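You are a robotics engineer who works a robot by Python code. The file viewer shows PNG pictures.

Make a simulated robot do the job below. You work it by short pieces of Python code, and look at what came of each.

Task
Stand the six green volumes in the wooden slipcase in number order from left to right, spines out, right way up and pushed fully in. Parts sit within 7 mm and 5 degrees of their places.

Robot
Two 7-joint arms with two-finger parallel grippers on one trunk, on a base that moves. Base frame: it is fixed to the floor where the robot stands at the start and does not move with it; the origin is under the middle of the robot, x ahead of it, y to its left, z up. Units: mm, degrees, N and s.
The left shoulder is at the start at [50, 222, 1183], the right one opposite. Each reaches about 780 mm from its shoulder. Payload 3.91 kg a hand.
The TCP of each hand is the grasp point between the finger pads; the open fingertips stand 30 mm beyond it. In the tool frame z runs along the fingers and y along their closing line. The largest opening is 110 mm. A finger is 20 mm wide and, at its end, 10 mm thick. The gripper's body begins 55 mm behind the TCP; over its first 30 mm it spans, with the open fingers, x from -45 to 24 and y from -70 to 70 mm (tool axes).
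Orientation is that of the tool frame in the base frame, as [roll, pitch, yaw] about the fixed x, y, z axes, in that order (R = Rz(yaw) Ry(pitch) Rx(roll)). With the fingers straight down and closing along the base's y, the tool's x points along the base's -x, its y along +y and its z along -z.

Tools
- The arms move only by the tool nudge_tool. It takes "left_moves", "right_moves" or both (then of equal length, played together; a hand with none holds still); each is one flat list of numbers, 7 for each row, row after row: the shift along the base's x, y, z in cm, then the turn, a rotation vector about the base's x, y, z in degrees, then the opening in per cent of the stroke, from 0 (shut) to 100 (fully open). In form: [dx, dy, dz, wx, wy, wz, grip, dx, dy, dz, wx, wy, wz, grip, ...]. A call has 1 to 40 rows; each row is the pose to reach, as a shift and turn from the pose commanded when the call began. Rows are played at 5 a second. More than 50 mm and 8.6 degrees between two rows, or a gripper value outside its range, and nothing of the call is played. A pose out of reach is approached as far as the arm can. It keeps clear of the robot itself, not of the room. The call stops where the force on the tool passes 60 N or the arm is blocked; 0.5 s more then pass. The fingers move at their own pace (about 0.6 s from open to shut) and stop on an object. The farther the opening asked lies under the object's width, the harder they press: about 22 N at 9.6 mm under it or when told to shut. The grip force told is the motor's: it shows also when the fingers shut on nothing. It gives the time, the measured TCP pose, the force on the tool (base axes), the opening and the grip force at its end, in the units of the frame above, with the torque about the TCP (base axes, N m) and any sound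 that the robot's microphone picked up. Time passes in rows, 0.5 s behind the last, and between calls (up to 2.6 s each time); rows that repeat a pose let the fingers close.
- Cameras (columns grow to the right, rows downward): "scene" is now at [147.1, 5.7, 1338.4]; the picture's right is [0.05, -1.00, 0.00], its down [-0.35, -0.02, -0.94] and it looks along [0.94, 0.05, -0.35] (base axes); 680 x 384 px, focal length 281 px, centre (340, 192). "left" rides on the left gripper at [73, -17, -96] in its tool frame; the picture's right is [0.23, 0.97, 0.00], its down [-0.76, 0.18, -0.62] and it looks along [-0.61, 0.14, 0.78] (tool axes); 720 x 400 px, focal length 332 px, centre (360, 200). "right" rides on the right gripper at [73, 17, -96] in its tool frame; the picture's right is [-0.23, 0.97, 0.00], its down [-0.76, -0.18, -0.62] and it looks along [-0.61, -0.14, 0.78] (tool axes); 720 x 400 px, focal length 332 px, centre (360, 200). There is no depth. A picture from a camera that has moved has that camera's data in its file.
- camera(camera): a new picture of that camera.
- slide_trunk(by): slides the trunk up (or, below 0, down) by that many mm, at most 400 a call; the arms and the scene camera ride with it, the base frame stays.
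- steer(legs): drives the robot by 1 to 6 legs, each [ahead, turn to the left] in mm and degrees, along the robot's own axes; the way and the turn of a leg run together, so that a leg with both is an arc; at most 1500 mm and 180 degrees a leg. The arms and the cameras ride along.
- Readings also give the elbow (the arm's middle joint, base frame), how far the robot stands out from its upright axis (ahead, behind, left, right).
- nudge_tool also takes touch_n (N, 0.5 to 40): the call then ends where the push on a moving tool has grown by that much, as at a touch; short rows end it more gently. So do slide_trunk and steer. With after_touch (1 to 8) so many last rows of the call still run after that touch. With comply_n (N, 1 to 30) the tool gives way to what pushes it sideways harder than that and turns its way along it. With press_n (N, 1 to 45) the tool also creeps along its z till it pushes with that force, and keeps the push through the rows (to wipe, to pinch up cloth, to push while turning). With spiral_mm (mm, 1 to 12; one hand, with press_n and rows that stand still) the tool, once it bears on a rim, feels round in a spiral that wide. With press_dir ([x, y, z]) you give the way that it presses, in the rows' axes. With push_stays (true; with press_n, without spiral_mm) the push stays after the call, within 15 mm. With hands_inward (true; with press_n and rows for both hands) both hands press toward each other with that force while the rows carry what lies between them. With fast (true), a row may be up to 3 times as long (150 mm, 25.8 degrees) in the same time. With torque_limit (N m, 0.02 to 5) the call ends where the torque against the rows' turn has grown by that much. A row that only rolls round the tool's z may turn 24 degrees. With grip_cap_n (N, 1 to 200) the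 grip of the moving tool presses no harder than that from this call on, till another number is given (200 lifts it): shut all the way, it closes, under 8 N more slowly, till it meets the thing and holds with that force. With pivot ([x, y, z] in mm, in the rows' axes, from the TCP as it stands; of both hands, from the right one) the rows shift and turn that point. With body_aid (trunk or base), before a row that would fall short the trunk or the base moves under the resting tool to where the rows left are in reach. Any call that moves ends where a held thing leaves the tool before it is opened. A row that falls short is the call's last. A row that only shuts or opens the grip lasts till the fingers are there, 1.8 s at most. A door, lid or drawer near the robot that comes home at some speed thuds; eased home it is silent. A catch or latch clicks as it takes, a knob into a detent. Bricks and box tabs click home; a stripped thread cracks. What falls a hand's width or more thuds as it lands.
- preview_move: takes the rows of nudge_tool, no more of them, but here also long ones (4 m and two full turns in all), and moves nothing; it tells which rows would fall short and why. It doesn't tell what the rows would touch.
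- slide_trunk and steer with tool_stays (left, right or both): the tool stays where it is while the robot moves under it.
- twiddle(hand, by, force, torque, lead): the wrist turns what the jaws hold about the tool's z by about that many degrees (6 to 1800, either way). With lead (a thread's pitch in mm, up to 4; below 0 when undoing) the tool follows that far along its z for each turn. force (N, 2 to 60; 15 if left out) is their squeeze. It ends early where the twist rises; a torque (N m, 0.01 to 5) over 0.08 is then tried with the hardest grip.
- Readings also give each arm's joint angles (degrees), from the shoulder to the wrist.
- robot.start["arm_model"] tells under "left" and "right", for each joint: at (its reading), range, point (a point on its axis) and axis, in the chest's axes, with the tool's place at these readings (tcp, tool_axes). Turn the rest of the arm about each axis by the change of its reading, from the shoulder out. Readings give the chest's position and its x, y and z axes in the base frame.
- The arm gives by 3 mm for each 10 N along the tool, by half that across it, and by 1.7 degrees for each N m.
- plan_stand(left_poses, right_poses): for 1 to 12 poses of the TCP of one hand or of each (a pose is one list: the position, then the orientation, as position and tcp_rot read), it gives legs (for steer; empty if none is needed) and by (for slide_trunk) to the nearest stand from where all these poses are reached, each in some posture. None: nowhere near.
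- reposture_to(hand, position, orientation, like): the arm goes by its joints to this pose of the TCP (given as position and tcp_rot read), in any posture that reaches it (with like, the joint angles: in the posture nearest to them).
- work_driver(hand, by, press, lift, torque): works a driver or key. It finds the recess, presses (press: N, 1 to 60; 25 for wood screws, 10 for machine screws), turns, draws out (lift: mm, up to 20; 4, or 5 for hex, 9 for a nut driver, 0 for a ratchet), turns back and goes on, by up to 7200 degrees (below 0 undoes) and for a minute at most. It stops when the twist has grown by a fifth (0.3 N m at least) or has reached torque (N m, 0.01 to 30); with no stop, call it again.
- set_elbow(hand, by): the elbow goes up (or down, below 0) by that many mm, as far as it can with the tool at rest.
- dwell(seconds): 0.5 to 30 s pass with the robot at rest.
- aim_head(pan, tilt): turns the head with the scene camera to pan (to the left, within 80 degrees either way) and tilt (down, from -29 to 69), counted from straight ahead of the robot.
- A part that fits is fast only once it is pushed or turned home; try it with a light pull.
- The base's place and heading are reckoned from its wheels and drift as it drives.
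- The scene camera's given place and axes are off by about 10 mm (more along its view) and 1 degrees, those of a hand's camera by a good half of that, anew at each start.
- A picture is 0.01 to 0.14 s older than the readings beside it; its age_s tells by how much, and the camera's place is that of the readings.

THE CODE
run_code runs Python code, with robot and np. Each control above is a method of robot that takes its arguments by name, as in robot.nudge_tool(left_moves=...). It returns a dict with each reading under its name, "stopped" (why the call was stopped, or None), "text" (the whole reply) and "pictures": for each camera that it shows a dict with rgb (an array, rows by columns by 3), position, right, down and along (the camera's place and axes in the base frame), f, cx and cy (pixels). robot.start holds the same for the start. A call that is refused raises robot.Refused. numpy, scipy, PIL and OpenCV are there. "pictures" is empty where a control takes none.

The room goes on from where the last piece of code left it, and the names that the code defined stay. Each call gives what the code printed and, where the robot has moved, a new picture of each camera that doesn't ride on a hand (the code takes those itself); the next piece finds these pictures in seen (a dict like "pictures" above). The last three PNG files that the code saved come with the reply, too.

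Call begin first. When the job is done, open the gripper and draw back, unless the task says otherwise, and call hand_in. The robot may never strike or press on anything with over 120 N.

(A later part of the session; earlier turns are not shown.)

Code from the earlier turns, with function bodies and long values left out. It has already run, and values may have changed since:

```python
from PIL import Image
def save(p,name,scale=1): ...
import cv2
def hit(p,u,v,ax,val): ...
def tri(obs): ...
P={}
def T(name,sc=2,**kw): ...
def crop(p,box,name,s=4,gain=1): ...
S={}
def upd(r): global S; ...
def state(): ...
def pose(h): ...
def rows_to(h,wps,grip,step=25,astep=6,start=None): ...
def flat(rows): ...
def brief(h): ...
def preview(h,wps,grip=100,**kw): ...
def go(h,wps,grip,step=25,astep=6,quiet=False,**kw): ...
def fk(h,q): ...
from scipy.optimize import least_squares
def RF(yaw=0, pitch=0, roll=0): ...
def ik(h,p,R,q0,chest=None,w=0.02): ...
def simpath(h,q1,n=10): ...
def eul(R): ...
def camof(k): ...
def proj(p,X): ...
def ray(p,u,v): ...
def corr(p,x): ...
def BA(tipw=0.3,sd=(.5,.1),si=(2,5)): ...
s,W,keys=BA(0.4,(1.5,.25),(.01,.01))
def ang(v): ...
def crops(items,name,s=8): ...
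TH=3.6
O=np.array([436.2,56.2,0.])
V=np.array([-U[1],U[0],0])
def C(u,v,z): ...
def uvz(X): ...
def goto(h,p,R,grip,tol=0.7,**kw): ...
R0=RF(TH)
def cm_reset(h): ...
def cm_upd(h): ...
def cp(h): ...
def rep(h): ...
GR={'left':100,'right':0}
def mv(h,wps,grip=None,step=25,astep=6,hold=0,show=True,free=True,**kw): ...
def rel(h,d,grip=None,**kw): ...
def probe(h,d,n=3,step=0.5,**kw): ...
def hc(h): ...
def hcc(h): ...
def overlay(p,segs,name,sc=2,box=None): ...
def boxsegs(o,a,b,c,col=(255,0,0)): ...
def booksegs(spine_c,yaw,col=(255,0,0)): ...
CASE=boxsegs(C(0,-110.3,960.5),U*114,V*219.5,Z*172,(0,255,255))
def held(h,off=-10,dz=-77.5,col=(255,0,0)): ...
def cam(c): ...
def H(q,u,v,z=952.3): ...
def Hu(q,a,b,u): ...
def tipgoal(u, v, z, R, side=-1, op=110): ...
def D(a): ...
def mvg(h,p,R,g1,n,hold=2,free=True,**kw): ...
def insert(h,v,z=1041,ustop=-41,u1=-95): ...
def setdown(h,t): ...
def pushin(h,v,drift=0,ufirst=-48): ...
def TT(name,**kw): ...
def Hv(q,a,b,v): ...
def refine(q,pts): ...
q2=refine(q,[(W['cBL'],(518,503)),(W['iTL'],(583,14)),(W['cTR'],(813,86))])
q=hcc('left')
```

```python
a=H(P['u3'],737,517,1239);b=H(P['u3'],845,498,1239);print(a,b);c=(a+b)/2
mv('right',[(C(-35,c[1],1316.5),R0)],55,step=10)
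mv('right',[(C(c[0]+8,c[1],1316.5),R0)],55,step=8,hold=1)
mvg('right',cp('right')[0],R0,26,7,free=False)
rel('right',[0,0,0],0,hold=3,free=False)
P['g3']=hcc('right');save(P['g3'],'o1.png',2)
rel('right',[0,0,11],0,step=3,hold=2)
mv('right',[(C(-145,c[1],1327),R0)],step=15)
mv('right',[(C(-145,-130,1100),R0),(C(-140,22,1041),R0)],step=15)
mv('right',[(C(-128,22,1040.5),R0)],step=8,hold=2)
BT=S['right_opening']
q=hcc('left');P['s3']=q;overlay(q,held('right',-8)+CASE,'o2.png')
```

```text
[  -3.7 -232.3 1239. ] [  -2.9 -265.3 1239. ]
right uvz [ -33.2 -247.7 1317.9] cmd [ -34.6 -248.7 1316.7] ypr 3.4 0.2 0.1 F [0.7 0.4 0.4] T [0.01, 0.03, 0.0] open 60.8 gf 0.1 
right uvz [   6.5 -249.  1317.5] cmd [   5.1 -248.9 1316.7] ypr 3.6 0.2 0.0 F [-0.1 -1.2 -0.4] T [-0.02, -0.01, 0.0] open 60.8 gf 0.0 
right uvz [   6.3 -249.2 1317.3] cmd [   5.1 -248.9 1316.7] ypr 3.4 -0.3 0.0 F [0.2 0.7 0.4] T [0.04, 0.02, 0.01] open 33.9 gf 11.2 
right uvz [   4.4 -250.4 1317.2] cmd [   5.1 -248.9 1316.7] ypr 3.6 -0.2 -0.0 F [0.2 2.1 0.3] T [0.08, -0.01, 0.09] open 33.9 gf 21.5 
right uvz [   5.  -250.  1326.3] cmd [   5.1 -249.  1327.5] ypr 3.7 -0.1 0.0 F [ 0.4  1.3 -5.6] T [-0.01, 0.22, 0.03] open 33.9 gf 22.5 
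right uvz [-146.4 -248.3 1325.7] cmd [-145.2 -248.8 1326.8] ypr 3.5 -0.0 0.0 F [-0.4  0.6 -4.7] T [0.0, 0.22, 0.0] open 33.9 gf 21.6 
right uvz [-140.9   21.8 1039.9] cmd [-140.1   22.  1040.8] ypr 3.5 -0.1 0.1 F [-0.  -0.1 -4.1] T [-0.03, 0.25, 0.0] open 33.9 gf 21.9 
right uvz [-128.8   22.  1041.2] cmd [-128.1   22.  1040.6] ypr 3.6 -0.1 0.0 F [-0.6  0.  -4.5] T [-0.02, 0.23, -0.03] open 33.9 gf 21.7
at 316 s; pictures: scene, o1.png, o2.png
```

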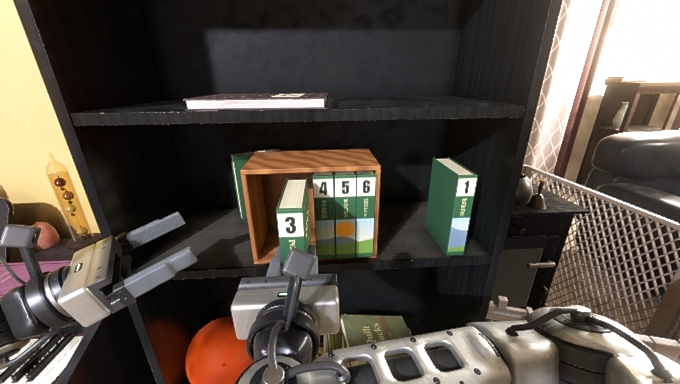

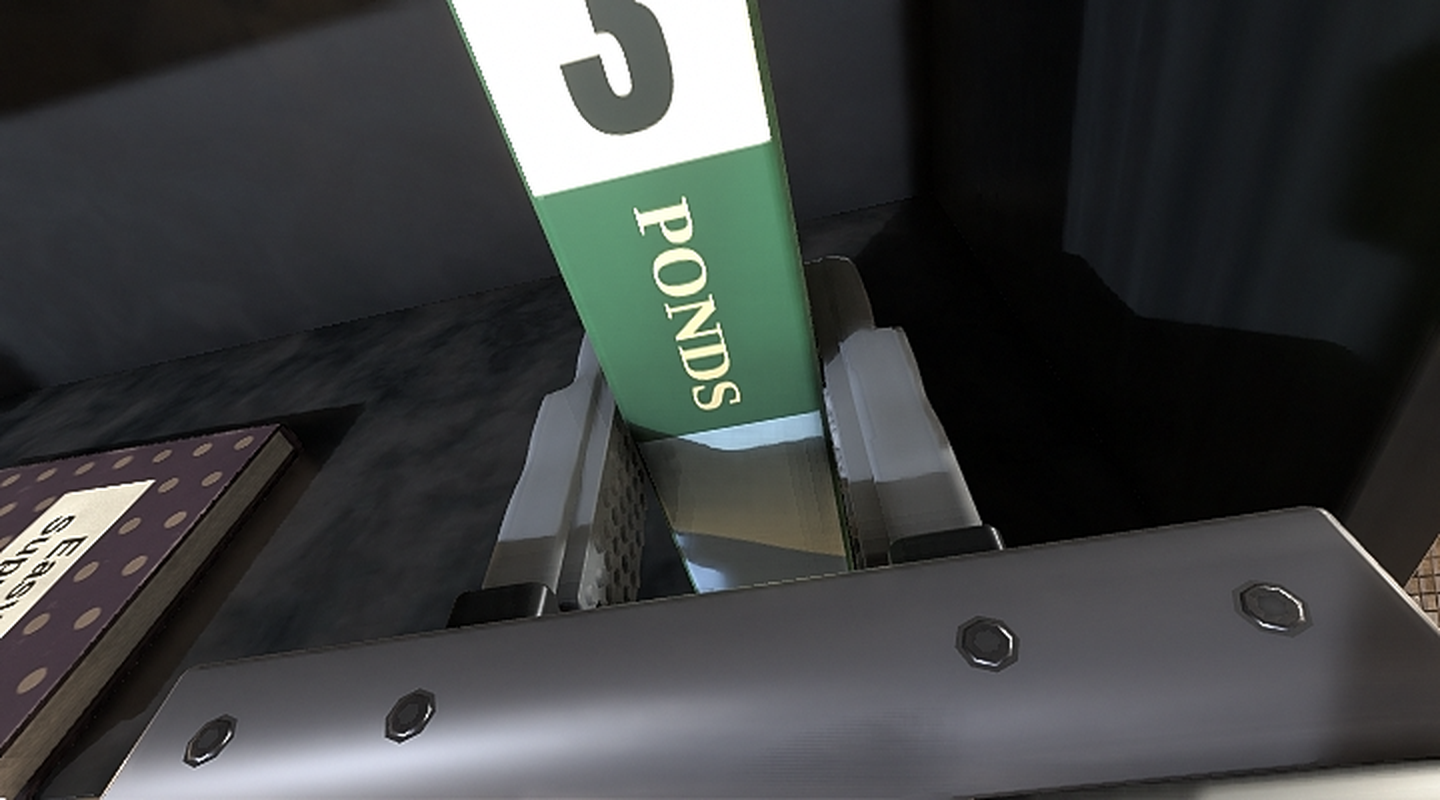

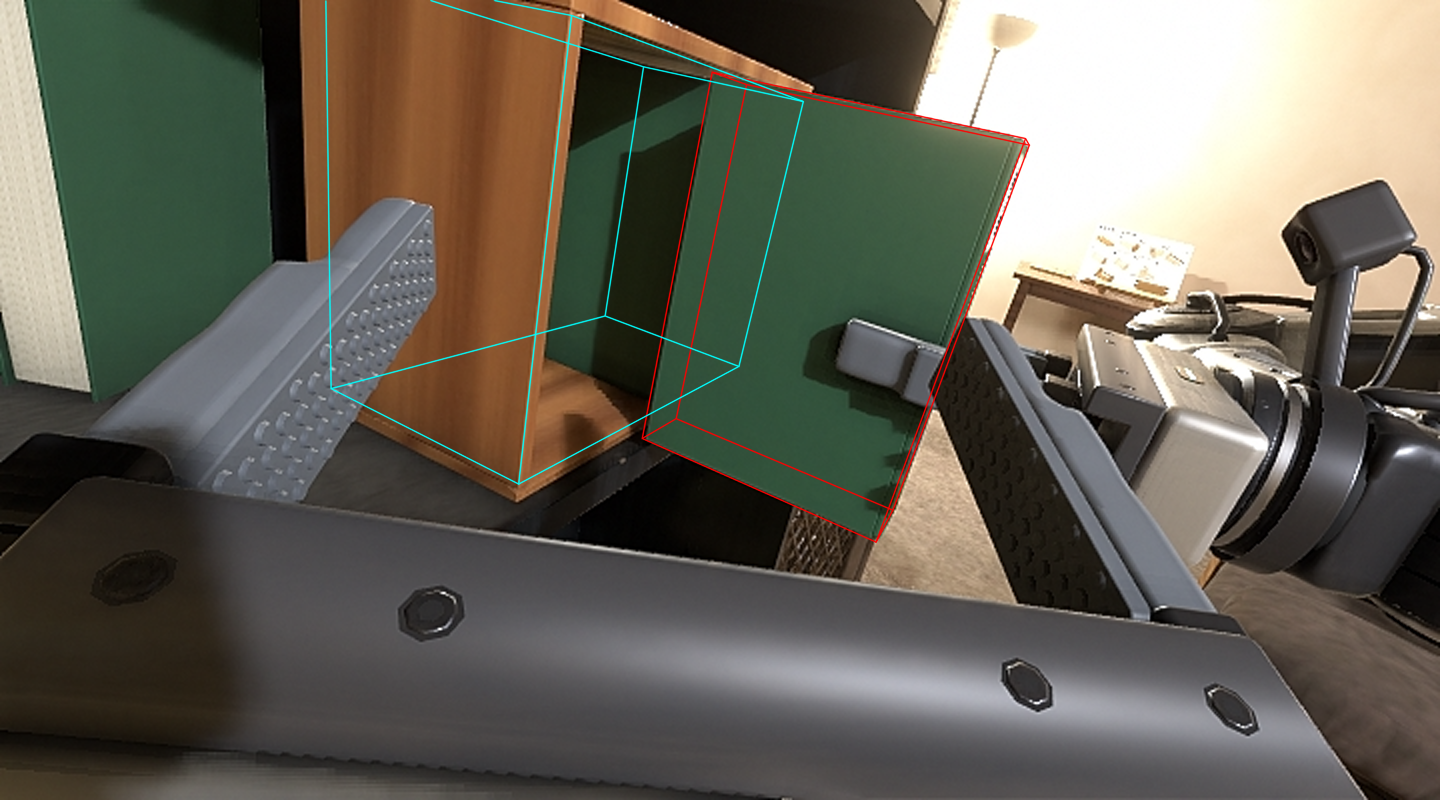

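```python
if insert('right',22,1040.5,u1=-100):
    probe('right',-15*V,n=5)
    vv=uvz(cp('right')[0])[1]
    setdown('right',33.9)
    pushin('right',vv+2,-1.5)
    mv('right',[(C(-125,55,1050),RF(TH,-10))],100,hold=2)
    q=hcc('right');P['r8']=q;overlay(q,CASE,'o1.png')
    q=hcc('left');overlay(q,CASE,'o2.png')
```

```text
right uvz [ -99.9   23.2 1039.5] cmd [-100.    22.2 1040.4] ypr 3.5 -0.3 0.1 F [-0.6  0.  -2.9] T [-0.02, 0.13, -0.01] open 33.9 gf 22.1 
right uvz [ -40.    22.3 1041.2] cmd [ -40.9   22.  1040.6] ypr 3.5 -0.1 0.1 F [-0.1  0.2 -4.3] T [-0.01, 0.22, -0.01] open 33.9 gf 22.1 
right uvz [ -41.6   12.9 1039.6] cmd [ -40.9   12.9 1040.6] ypr 4.1 -0.0 0.1 F [-0.5  1.5 -3.4] T [-0.01, 0.22, 0.25] open 33.9 gf 22.3 STOP
  >> ["stopped in row 27 (right hand): the force on the tool changed by as much as was asked; the commanded pose now lies on the row's line, as far along as the tool got"]
right uvz [ -41.9   12.7 1039.2] cmd [ -40.9   12.9 1039.2] ypr 4.1 -0.2 0.0 F [ 0.2  3.  -3.5] T [0.0, 0.06, 0.28] open 33.9 gf 22.7 STOP
  >> ["stopped in row 7 (right hand): the force on the tool changed by as much as was asked; the commanded pose now lies on the row's line, as far along as the tool got"]
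right uvz [ -42.    12.7 1039.1] cmd [ -40.9   12.9 1038.5] ypr 4.0 -0.3 0.1 F [ 0.5  4.1 -2.4] T [-0.05, 0.12, 0.21] open 33.9 gf 22.0 
right uvz [ -41.3   12.8 1039.2] cmd [ -40.9   12.9 1039. ] ypr 4.3 -0.3 0.1 F [-0.3  0.3  1.5] T [-0.02, -0.01, 0.0] open 45.9 gf 0.0 
right uvz [ -96.6   13.3 1016. ] cmd [ -95.2   14.4 1015.3] ypr 3.7 0.0 0.0 F [ 0.2 -0.  -0.6] T [0.01, 0.01, 0.01] open 0.3 gf 17.3 
right uvz [ -49.5   14.2 1016.3] cmd [ -48.2   13.6 1015.3] ypr 3.7 -0.1 -0.0 F [-2.9 -0.1  1.8] T [0.01, 0.0, 0.03] open 0.3 gf 17.3 
right uvz [ -38.6   14.5 1016.5] cmd [ -38.6   13.6 1015.2] ypr 3.8 0.1 0.0 F [-1.2 -0.2  0.4] T [0.02, -0.02, -0.02] open 0.3 gf 17.1 STOP
  >> ["stopped in row 17 (right hand): the force on the tool changed by as much as was asked; the commanded pose now lies on the row's line, as far along as the tool got"]
right uvz [-125.1   54.3 1050. ] cmd [-125.1   54.9 1050. ] ypr 3.4 -10.0 -0.1 F [ 0.1 -0.4  0.3] T [0.0, 0.0, 0.0] open 109.9 gf 0.1
at 347 s; pictures: scene, o1.png, o2.png
```

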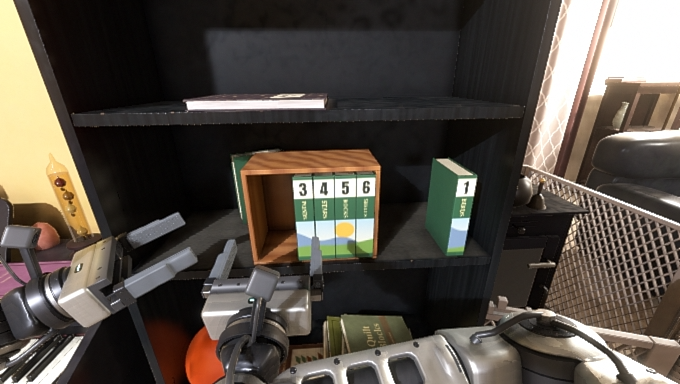

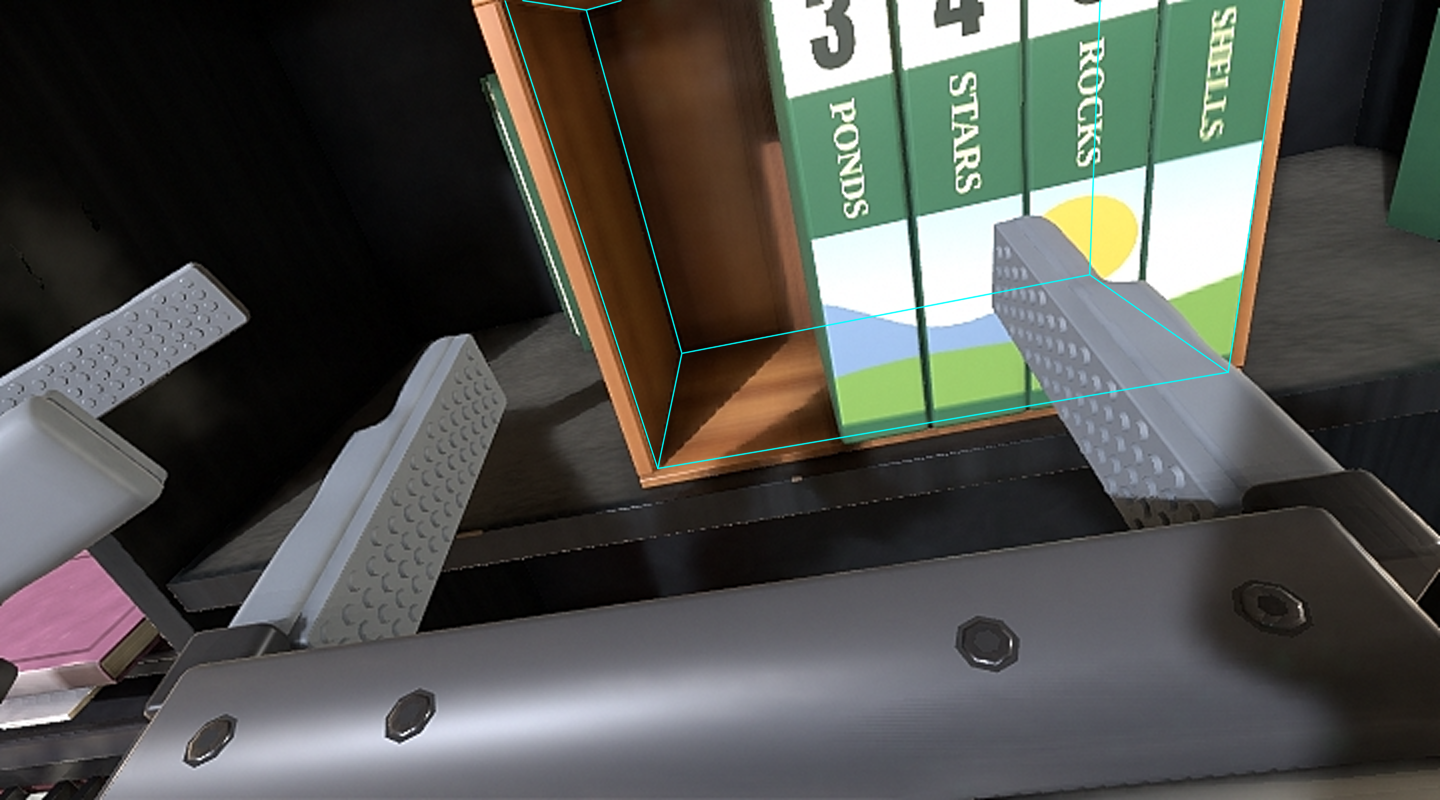

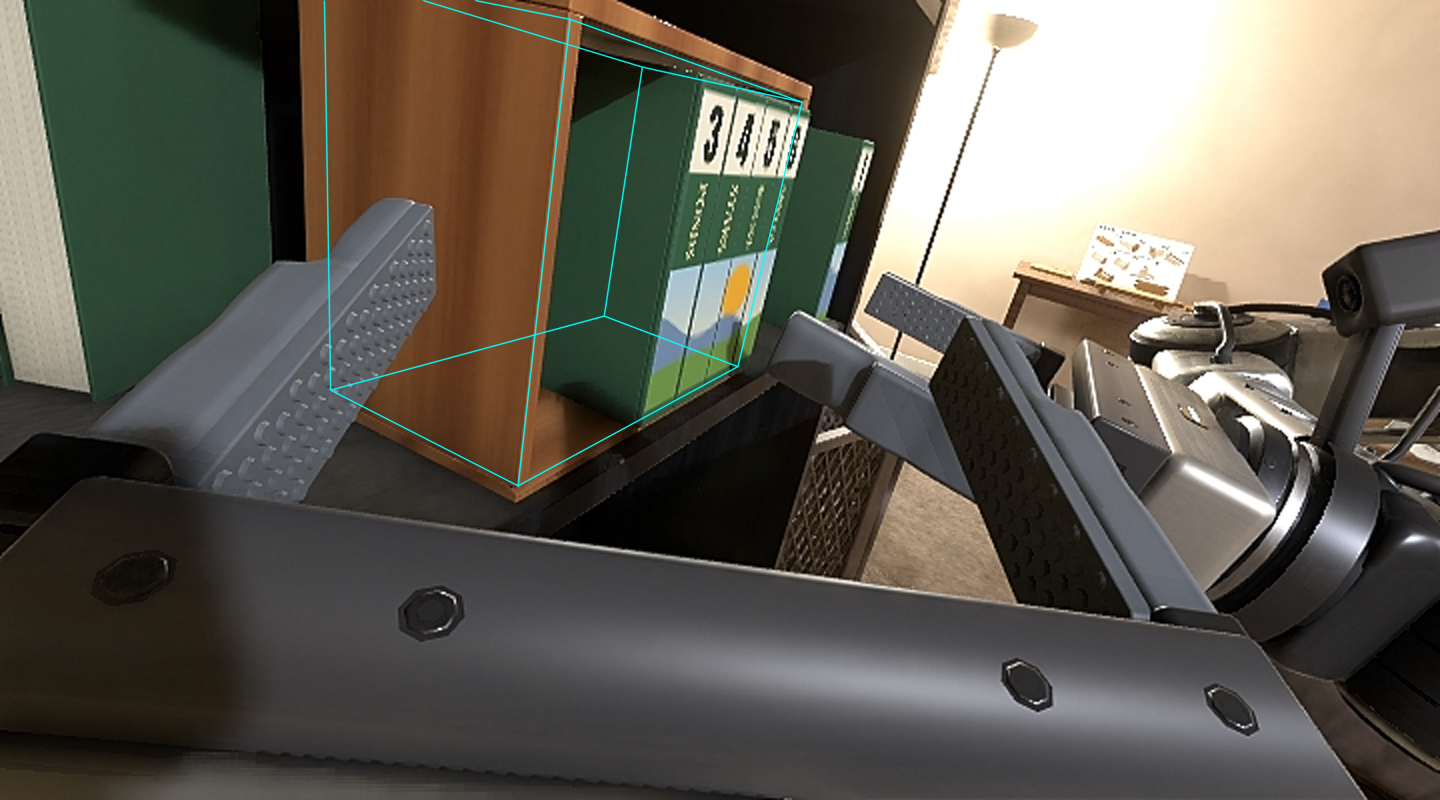

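```python
q=P['r8'];print('b3 left',Hu(q,843,446,-8),Hu(q,788,98,-8),'wall',Hu(q,657,468,1))
mv('right',[(C(-135,-200,1050),R0)],100)
mv('left',[(C(-70,215,1040),RF(TH-15,0))],100)
brief('left')
import matplotlib; matplotlib.use('Agg'); import matplotlib.pyplot as plt
def handpoly(u,v,yaw,op):
    f=np.array([np.cos(np.radians(yaw)),np.sin(np.radians(yaw))]);n=np.array([-f[1],f[0]]);t=np.array([u,v]);out=[]
    def rect(z0,z1,l0,l1): return np.array([t+f*a+n*b for a,b in [(z0,l0),(z1,l0),(z1,l1),(z0,l1),(z0,l0)]])
    for s in (1,-1): out+=[rect(5,30,s*op/2,s*(op/2+10)),rect(-55,5,s*op/2,s*(op/2+17))]
    out+=[rect(-105,-55,-68,68),rect(-190,-105,-42,42)]
    a=np.linspace(0,6.3,30);out.append(t-190*f+55*np.c_[np.cos(a),np.sin(a)])
    return out
path=[(60,205,-18,100),(125,198,-23,100),(155,186,-27,96),(175,173,-31,90),(187.8,163.9,-33,82)]
fig,ax=plt.subplots(figsize=(11,10))
B2=np.array([(165.5,179.5),(198.5,194.5),(254.5,87),(222.5,70.5),(165.5,179.5)])
ax.plot(B2[:,1],B2[:,0],'g',lw=2);ax.plot([118,118,-118],[0,122,122],'brown',lw=2);ax.plot([365,343,343,0],[-16,-16,257,257],'k',lw=2)
for i,p_ in enumerate(path):
    for g in handpoly(*p_): ax.plot(g[:,1],g[:,0],color=plt.cm.jet(i/4),lw=1)
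ax.set_aspect('equal');ax.invert_xaxis();ax.grid();plt.savefig('plan.png',dpi=80)
preview('left',[(C(u,v,1030),RF(TH+y)) for u,v,y,o in path],step=15)
print(ik('left',C(187.8,163.9,1030),RF(TH-33),S['left_joint angles']))
```

```text
b3 left [ -8.   33.  961.7] [  -8.    32.4 1088.1] wall [  1.  109.8 960.2]
right uvz [-135.  -200.1 1049.3] cmd [-135.  -200.  1049.9] ypr 3.5 -0.2 -0.2 F [-0.9 -0.3 -0.2] T [0.0, 0.03, -0.01] open 109.9 gf 0.1 
left uvz [ -69.9  214.3 1038.7] cmd [ -70.   214.9 1039.8] ypr -11.2 -0.1 -0.2 F [-0.1  0.1  0.8] T [-0.01, -0.03, 0.05] open 110.0 gf 0.1 
left pos [353.0, 265.7, 1038.7] rot [-65.9, -89.8, -125.3] F [-0.1, 0.1, 0.8] T [-0.01, -0.03, 0.05] open 110.0 gf 0.1 
   q [46.4, 75.9, -60.8, 126.3, -22.5, -37.6, -81.9] elb [-38.4, 505.6, 1069.7] chest [-160.0, -0.4, 1123.9] stopped None
Traceback (most recent call last):
  File "code46", line 6, in <module>
    import matplotlib; matplotlib.use('Agg'); import matplotlib.pyplot as plt
    ^^^^^^^^^^^^^^^^^
ModuleNotFoundError: No module named 'matplotlib'
at 352 s; pictures: scene
```

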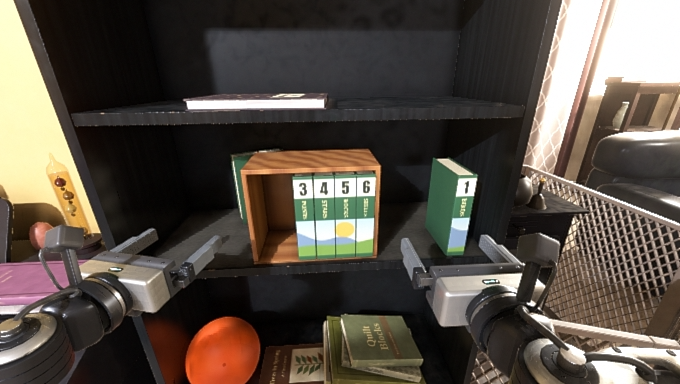

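```python
def handpoly(u,v,yaw,op):
    f=np.array([np.cos(np.radians(yaw)),np.sin(np.radians(yaw))]);n=np.array([-f[1],f[0]]);t=np.array([u,v]);out=[]
    def rect(z0,z1,l0,l1): return np.array([t+f*a+n*b for a,b in [(z0,l0),(z1,l0),(z1,l1),(z0,l1),(z0,l0)]])
    for s in (1,-1): out+=[rect(5,30,s*op/2,s*(op/2+10)),rect(-55,5,s*op/2,s*(op/2+17))]
    out+=[rect(-105,-55,-68,68),rect(-190,-105,-42,42)]
    a=np.linspace(0,6.3,30);out.append(t-190*f+55*np.c_[np.cos(a),np.sin(a)])
    return out
def planimg(path,books,name):
    im=np.full((1100,1000,3),255,np.uint8)
    def L(g,col,w=1): g=np.array(g,float);cv2.polylines(im,[np.c_[(400-g[:,1])*2.4,(270-g[:,0])*2.4].astype(np.int32)],False,col,w,cv2.LINE_AA)
    for b in books: L(b,(0,140,0),3)
    L([(0,0),(0,118),(122,118),(122,0)],(150,80,0),3);L([(-16,365),(-16,343),(257,343),(257,0)],(0,0,0),3)
    cols=[(0,0,255),(0,170,200),(160,160,0),(255,120,0),(255,0,0),(200,0,200)]
    for i,p_ in enumerate(path):
        for g in handpoly(*p_): L(g,cols[i%6])
    Image.fromarray(im).save(name)
path=[(60,205,-18,100),(125,198,-23,100),(155,186,-27,96),(175,173,-31,90),(187.8,163.9,-33,82)]
B2=np.array([(165.5,179.5),(198.5,194.5),(254.5,87),(222.5,70.5),(165.5,179.5)])
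planimg(path,[B2],'plan.png')
preview('left',[(C(u,v,1030),RF(TH+y)) for u,v,y,o in path],step=15)
qq,e,el=ik('left',C(187.8,163.9,1030),RF(TH-33),S['left_joint angles']);print(qq,e,el,uvz(el))
```

```text
every row is in reach
[ 72.7  23.9 -60.1  31.3 -22.6  25.6 -95.2] 0.08128303502516288 [ 159.7  326.3 1050.5] [-259.   286.9 1050.5]
at 352 s; pictures: scene, plan.png
```

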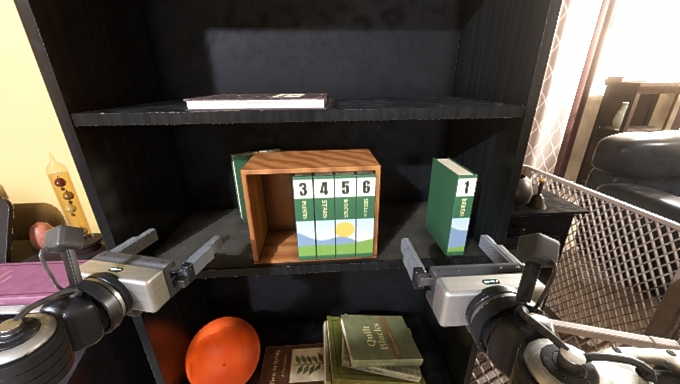

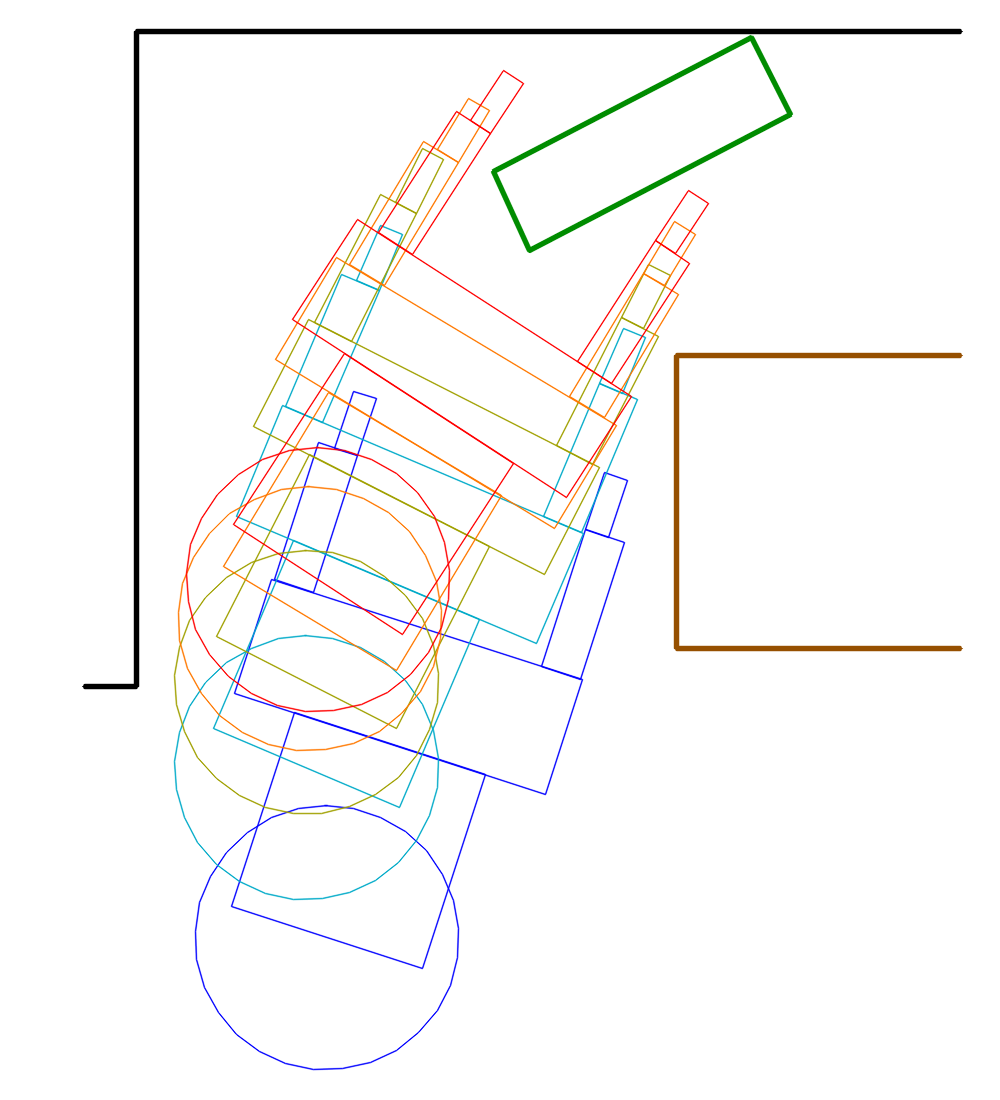

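```python
mv('left',[(C(0,208,1030),RF(TH-16))],91,step=12)
brief('left')
for u,v,y,o in path[:2]:
    r=mvg('left',C(u,v,1030),RF(TH+y),o/1.1,14,hold=1,touch_n=5);brief('left')
    if r['stopped']: break
q=hcc('left');P['l10']=q
def polysegs(B,z0=952.3,z1=1118.3):
    return [(C(*B[i],z),C(*B[i+1],z),(255,0,0)) for i in range(4) for z in (z0,z1)]+[(C(*B[i],z0),C(*B[i],z1),(255,0,0)) for i in range(4)]
overlay(q,polysegs(B2),'o1.png');save(cam('scene'),'s.png',2)
```

```text
left uvz [   1.2  210.  1028.6] cmd [   0.2  208.3 1029.8] ypr -12.2 -0.2 -0.2 F [-0.  -0.2  0.6] T [0.02, -0.03, -0.02] open 99.9 gf 0.1 
left pos [424.2, 265.9, 1028.6] rot [-55.7, -89.7, -136.5] F [0.0, -0.2, 0.6] T [0.02, -0.03, -0.02] open 99.9 gf 0.1 
   q [51.3, 64.5, -61.7, 109.9, -20.2, -29.5, -86.9] elb [8.4, 482.9, 1042.2] chest [-160.1, -0.4, 1123.9] stopped None
left uvz [  59.9  204.  1028.4] cmd [  60.   204.9 1029.8] ypr -14.2 -0.1 -0.2 F [-0.6  0.7 -0.6] T [0.01, 0.01, 0.01] open 99.9 gf 0.1 
left pos [483.2, 263.6, 1028.4] rot [-62.7, -89.8, -131.5] F [-0.6, 0.7, -0.6] T [0.01, 0.01, 0.01] open 99.9 gf 0.1 
   q [57.8, 55.7, -63.7, 94.0, -17.8, -20.1, -90.1] elb [51.3, 453.0, 1034.7] chest [-159.9, -0.5, 1123.9] stopped None
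left uvz [ 124.9  199.  1031.1] cmd [ 125.   198.1 1030.2] ypr -19.3 0.2 -0.1 F [-0.3 -0.1 -0.4] T [0.0, -0.02, -0.02] open 99.9 gf 0.1 
left pos [548.4, 262.7, 1031.1] rot [-148.4, -89.8, -50.9] F [-0.3, -0.1, -0.4] T [0.0, -0.02, -0.02] open 99.9 gf 0.1 
   q [65.2, 45.2, -66.0, 71.6, -17.3, -3.5, -90.9] elb [97.6, 418.1, 1037.5] chest [-159.9, -0.4, 1123.9] stopped None
at 360 s; pictures: scene, o1.png, s.png
```

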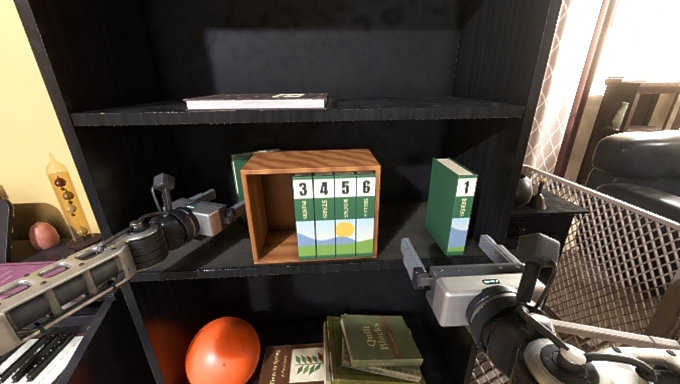

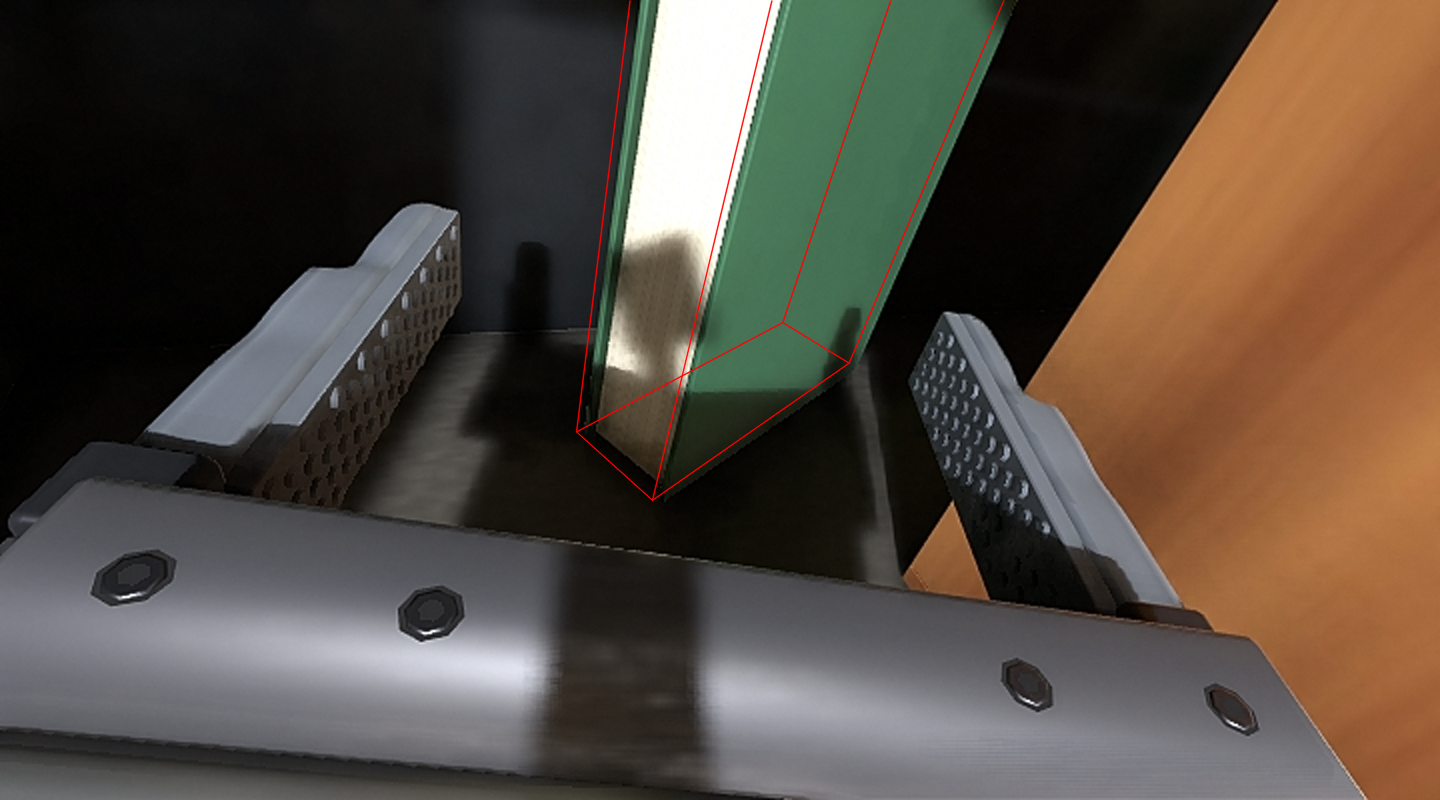

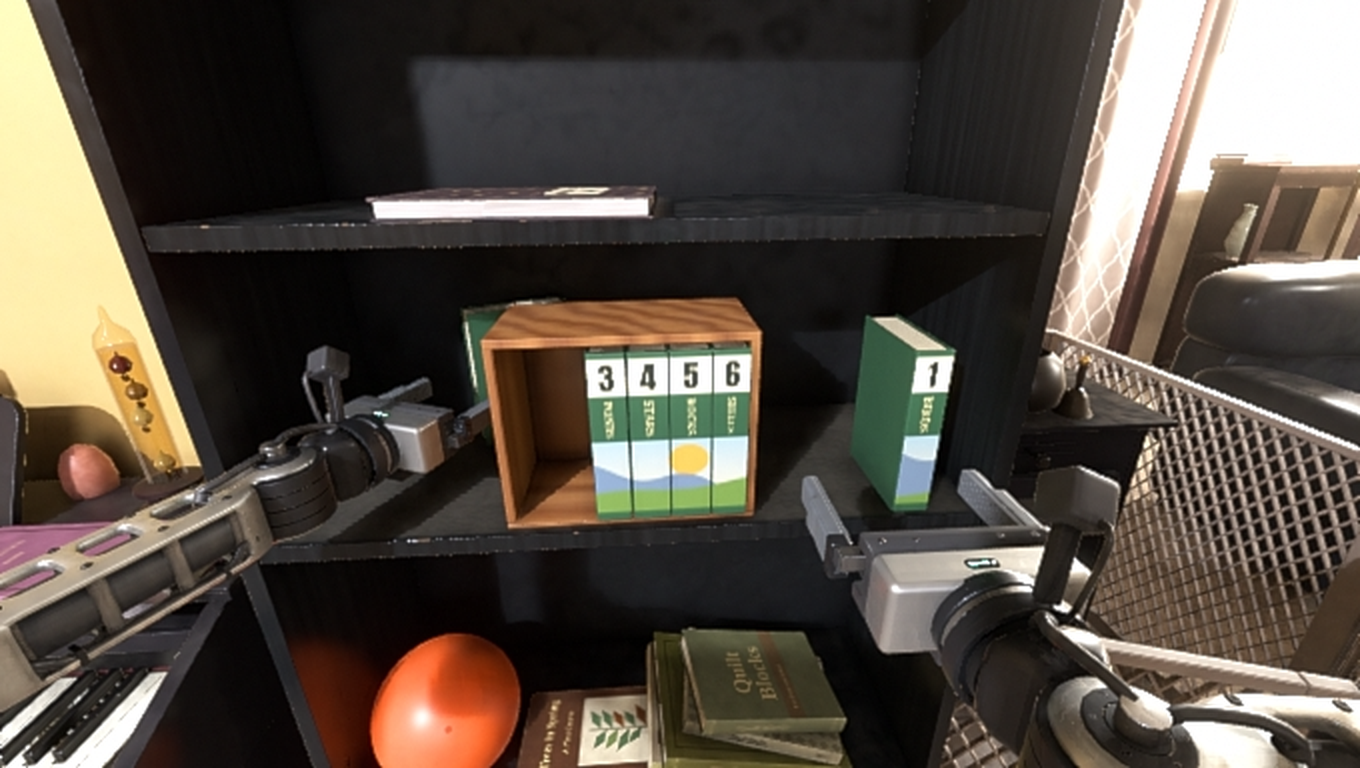

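```python
for u,v,y,o in [(155,185,-27,96),(174,171.5,-31,90),(186.7,162.2,-33,82)]:
    r=mvg('left',C(u,v,1030),RF(TH+y),o/1.1,8,hold=1,touch_n=4)
    if r['stopped']: break
brief('left')
q=hcc('left');overlay(q,polysegs(B2),'o1.png');save(cam('scene'),'s.png',2)
```

```text
left uvz [ 154.2  185.3 1028. ] cmd [ 154.9  185.  1029.7] ypr -23.2 0.2 0.0 F [-0.3  0.3 -0.1] T [0.01, 0.02, -0.02] open 96.0 gf 0.1 
left uvz [ 174.   171.6 1029.7] cmd [ 174.   171.5 1030. ] ypr -27.3 0.0 0.0 F [ 0.7 -0.1  0. ] T [0.0, -0.03, 0.02] open 90.0 gf 0.1 
left uvz [ 186.9  162.2 1028.4] cmd [ 186.7  162.2 1029.8] ypr -29.4 0.3 -0.1 F [0.5 0.9 0.2] T [-0.01, 0.0, -0.03] open 82.4 gf 0.1 
left pos [612.5, 229.8, 1028.4] rot [-165.2, -89.7, -44.2] F [0.4, 0.9, 0.2] T [-0.01, 0.0, -0.03] open 82.4 gf 0.1 
   q [72.9, 24.8, -62.6, 33.0, -19.8, 24.6, -95.8] elb [158.7, 329.9, 1049.8] chest [-160.0, -0.4, 1123.9] stopped None
at 367 s; pictures: scene, o1.png, s.png
```

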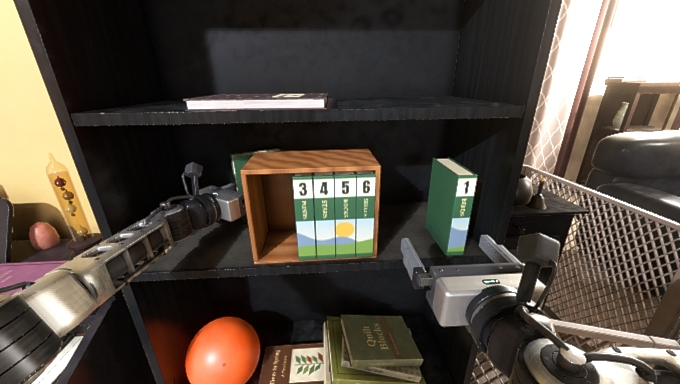

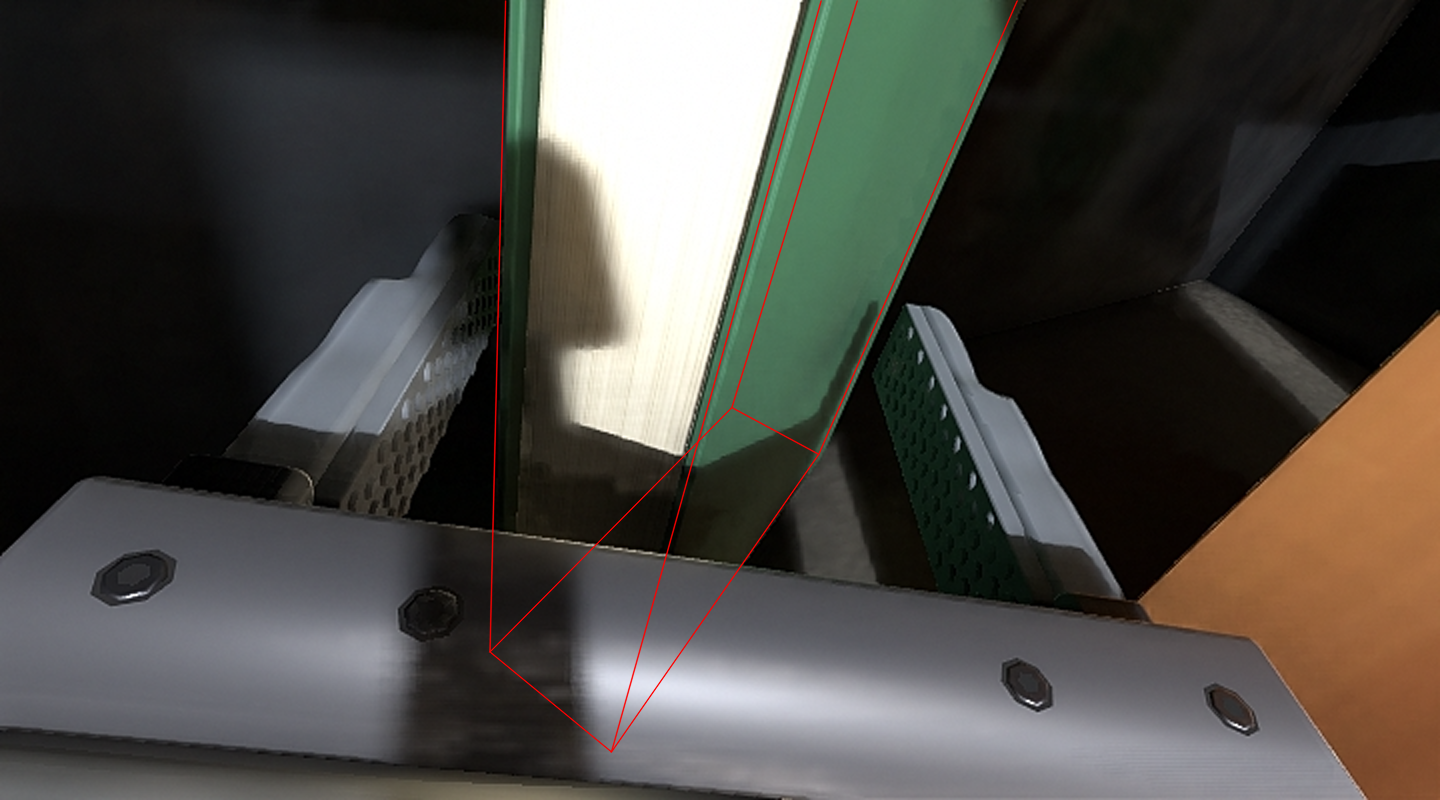

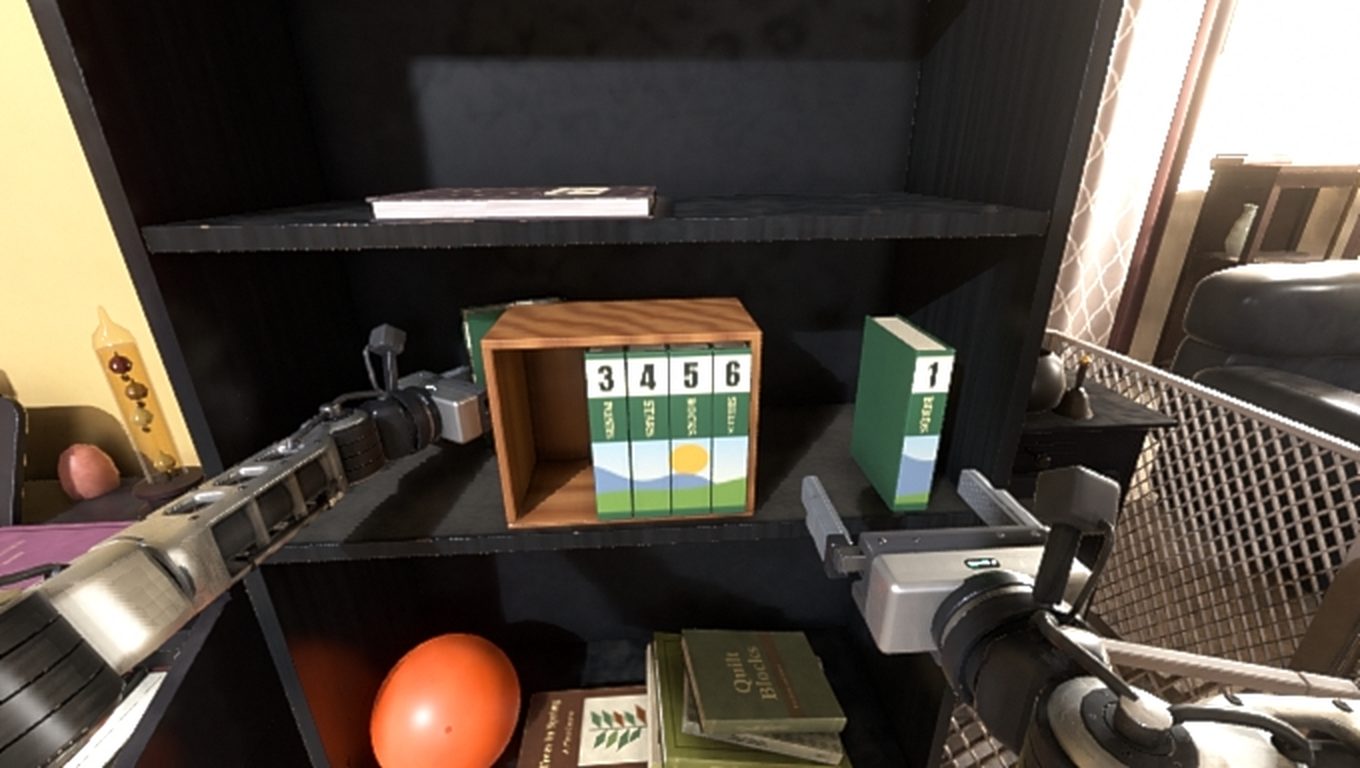

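```python
p,R=cp('left')
mvg('left',p,R,54,7,hold=2,free=False,grip_cap_n=8)
q=hcc('left');overlay(q,polysegs(B2),'o1.png')
mvg('left',p,R,45,3,hold=3,free=False)
q=hcc('left');overlay(q,polysegs(B2),'o2.png')
```

```text
left uvz [ 184.5  161.9 1029.8] cmd [ 186.7  162.2 1029.8] ypr -29.7 0.1 -0.0 F [-1.2  1.   0.5] T [-0.01, -0.02, -0.07] open 60.6 gf 1.4 
left uvz [ 185.   161.8 1030. ] cmd [ 186.7  162.2 1029.8] ypr -29.6 0.1 -0.0 F [-1.7  0.1  0.9] T [0.04, 0.04, -0.2] open 57.5 gf 6.7
at 371 s; pictures: scene, o1.png, o2.png
```

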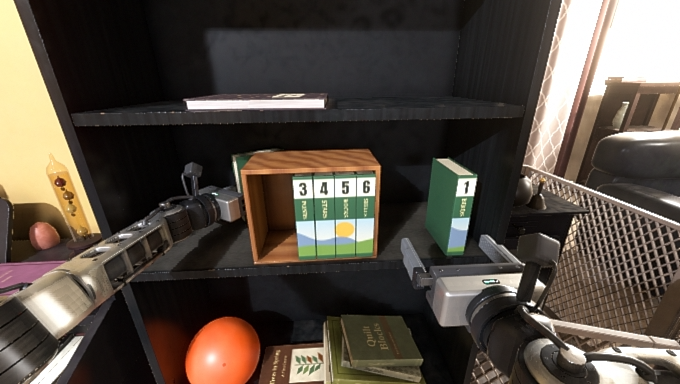

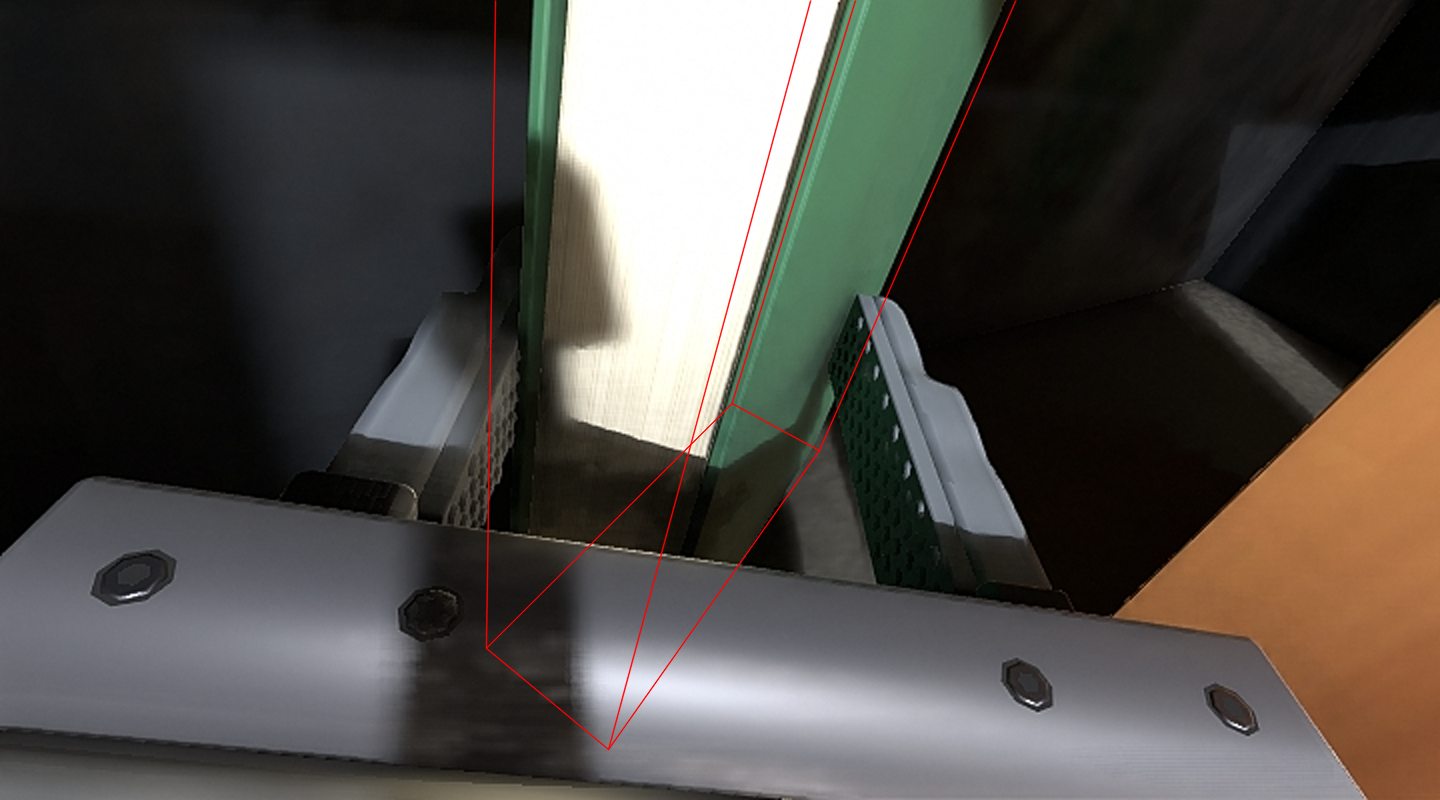

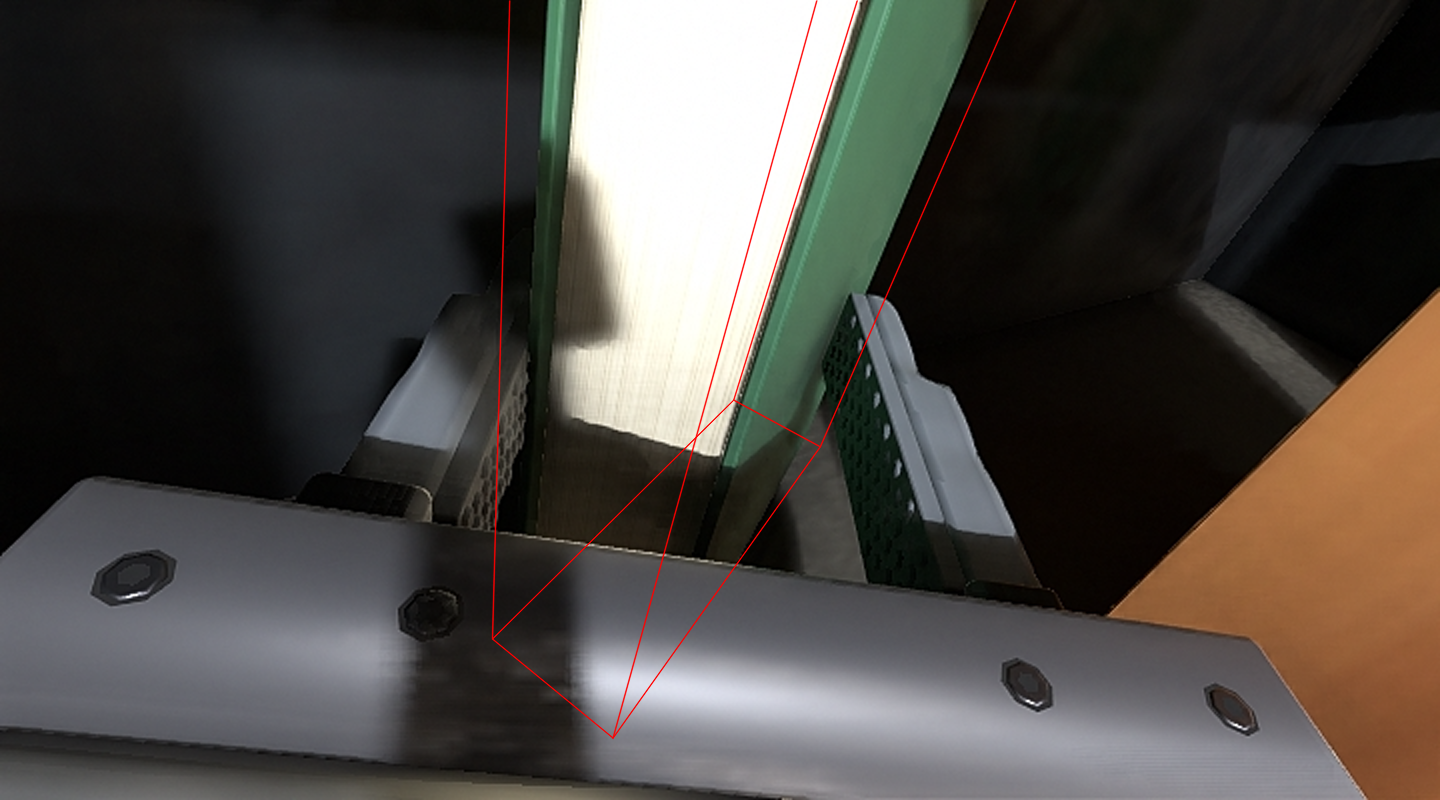

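```python
GR['left']=25
r=mv('left',[(C(172,171.5,1030),RF(TH-31.5))],25,step=2,hold=2,free=False)
r=mv('left',[(C(155,183,1030),RF(TH-28))],20,step=2,hold=2,free=False)
q=hcc('left');save(q,'o1.png',2)
```

```text
left uvz [ 170.   170.9 1030.3] cmd [ 172.   171.5 1030. ] ypr -28.6 -0.0 0.0 F [-1.9 -0.3  0.2] T [0.02, 0.0, -0.38] open 48.3 gf 6.0 
left uvz [ 154.6  183.  1030. ] cmd [ 155.  183. 1030.] ypr -24.8 0.1 0.0 F [-2.5 -0.6  0. ] T [0.02, 0.0, -0.35] open 39.2 gf 6.6
at 377 s; pictures: scene, o1.png
```

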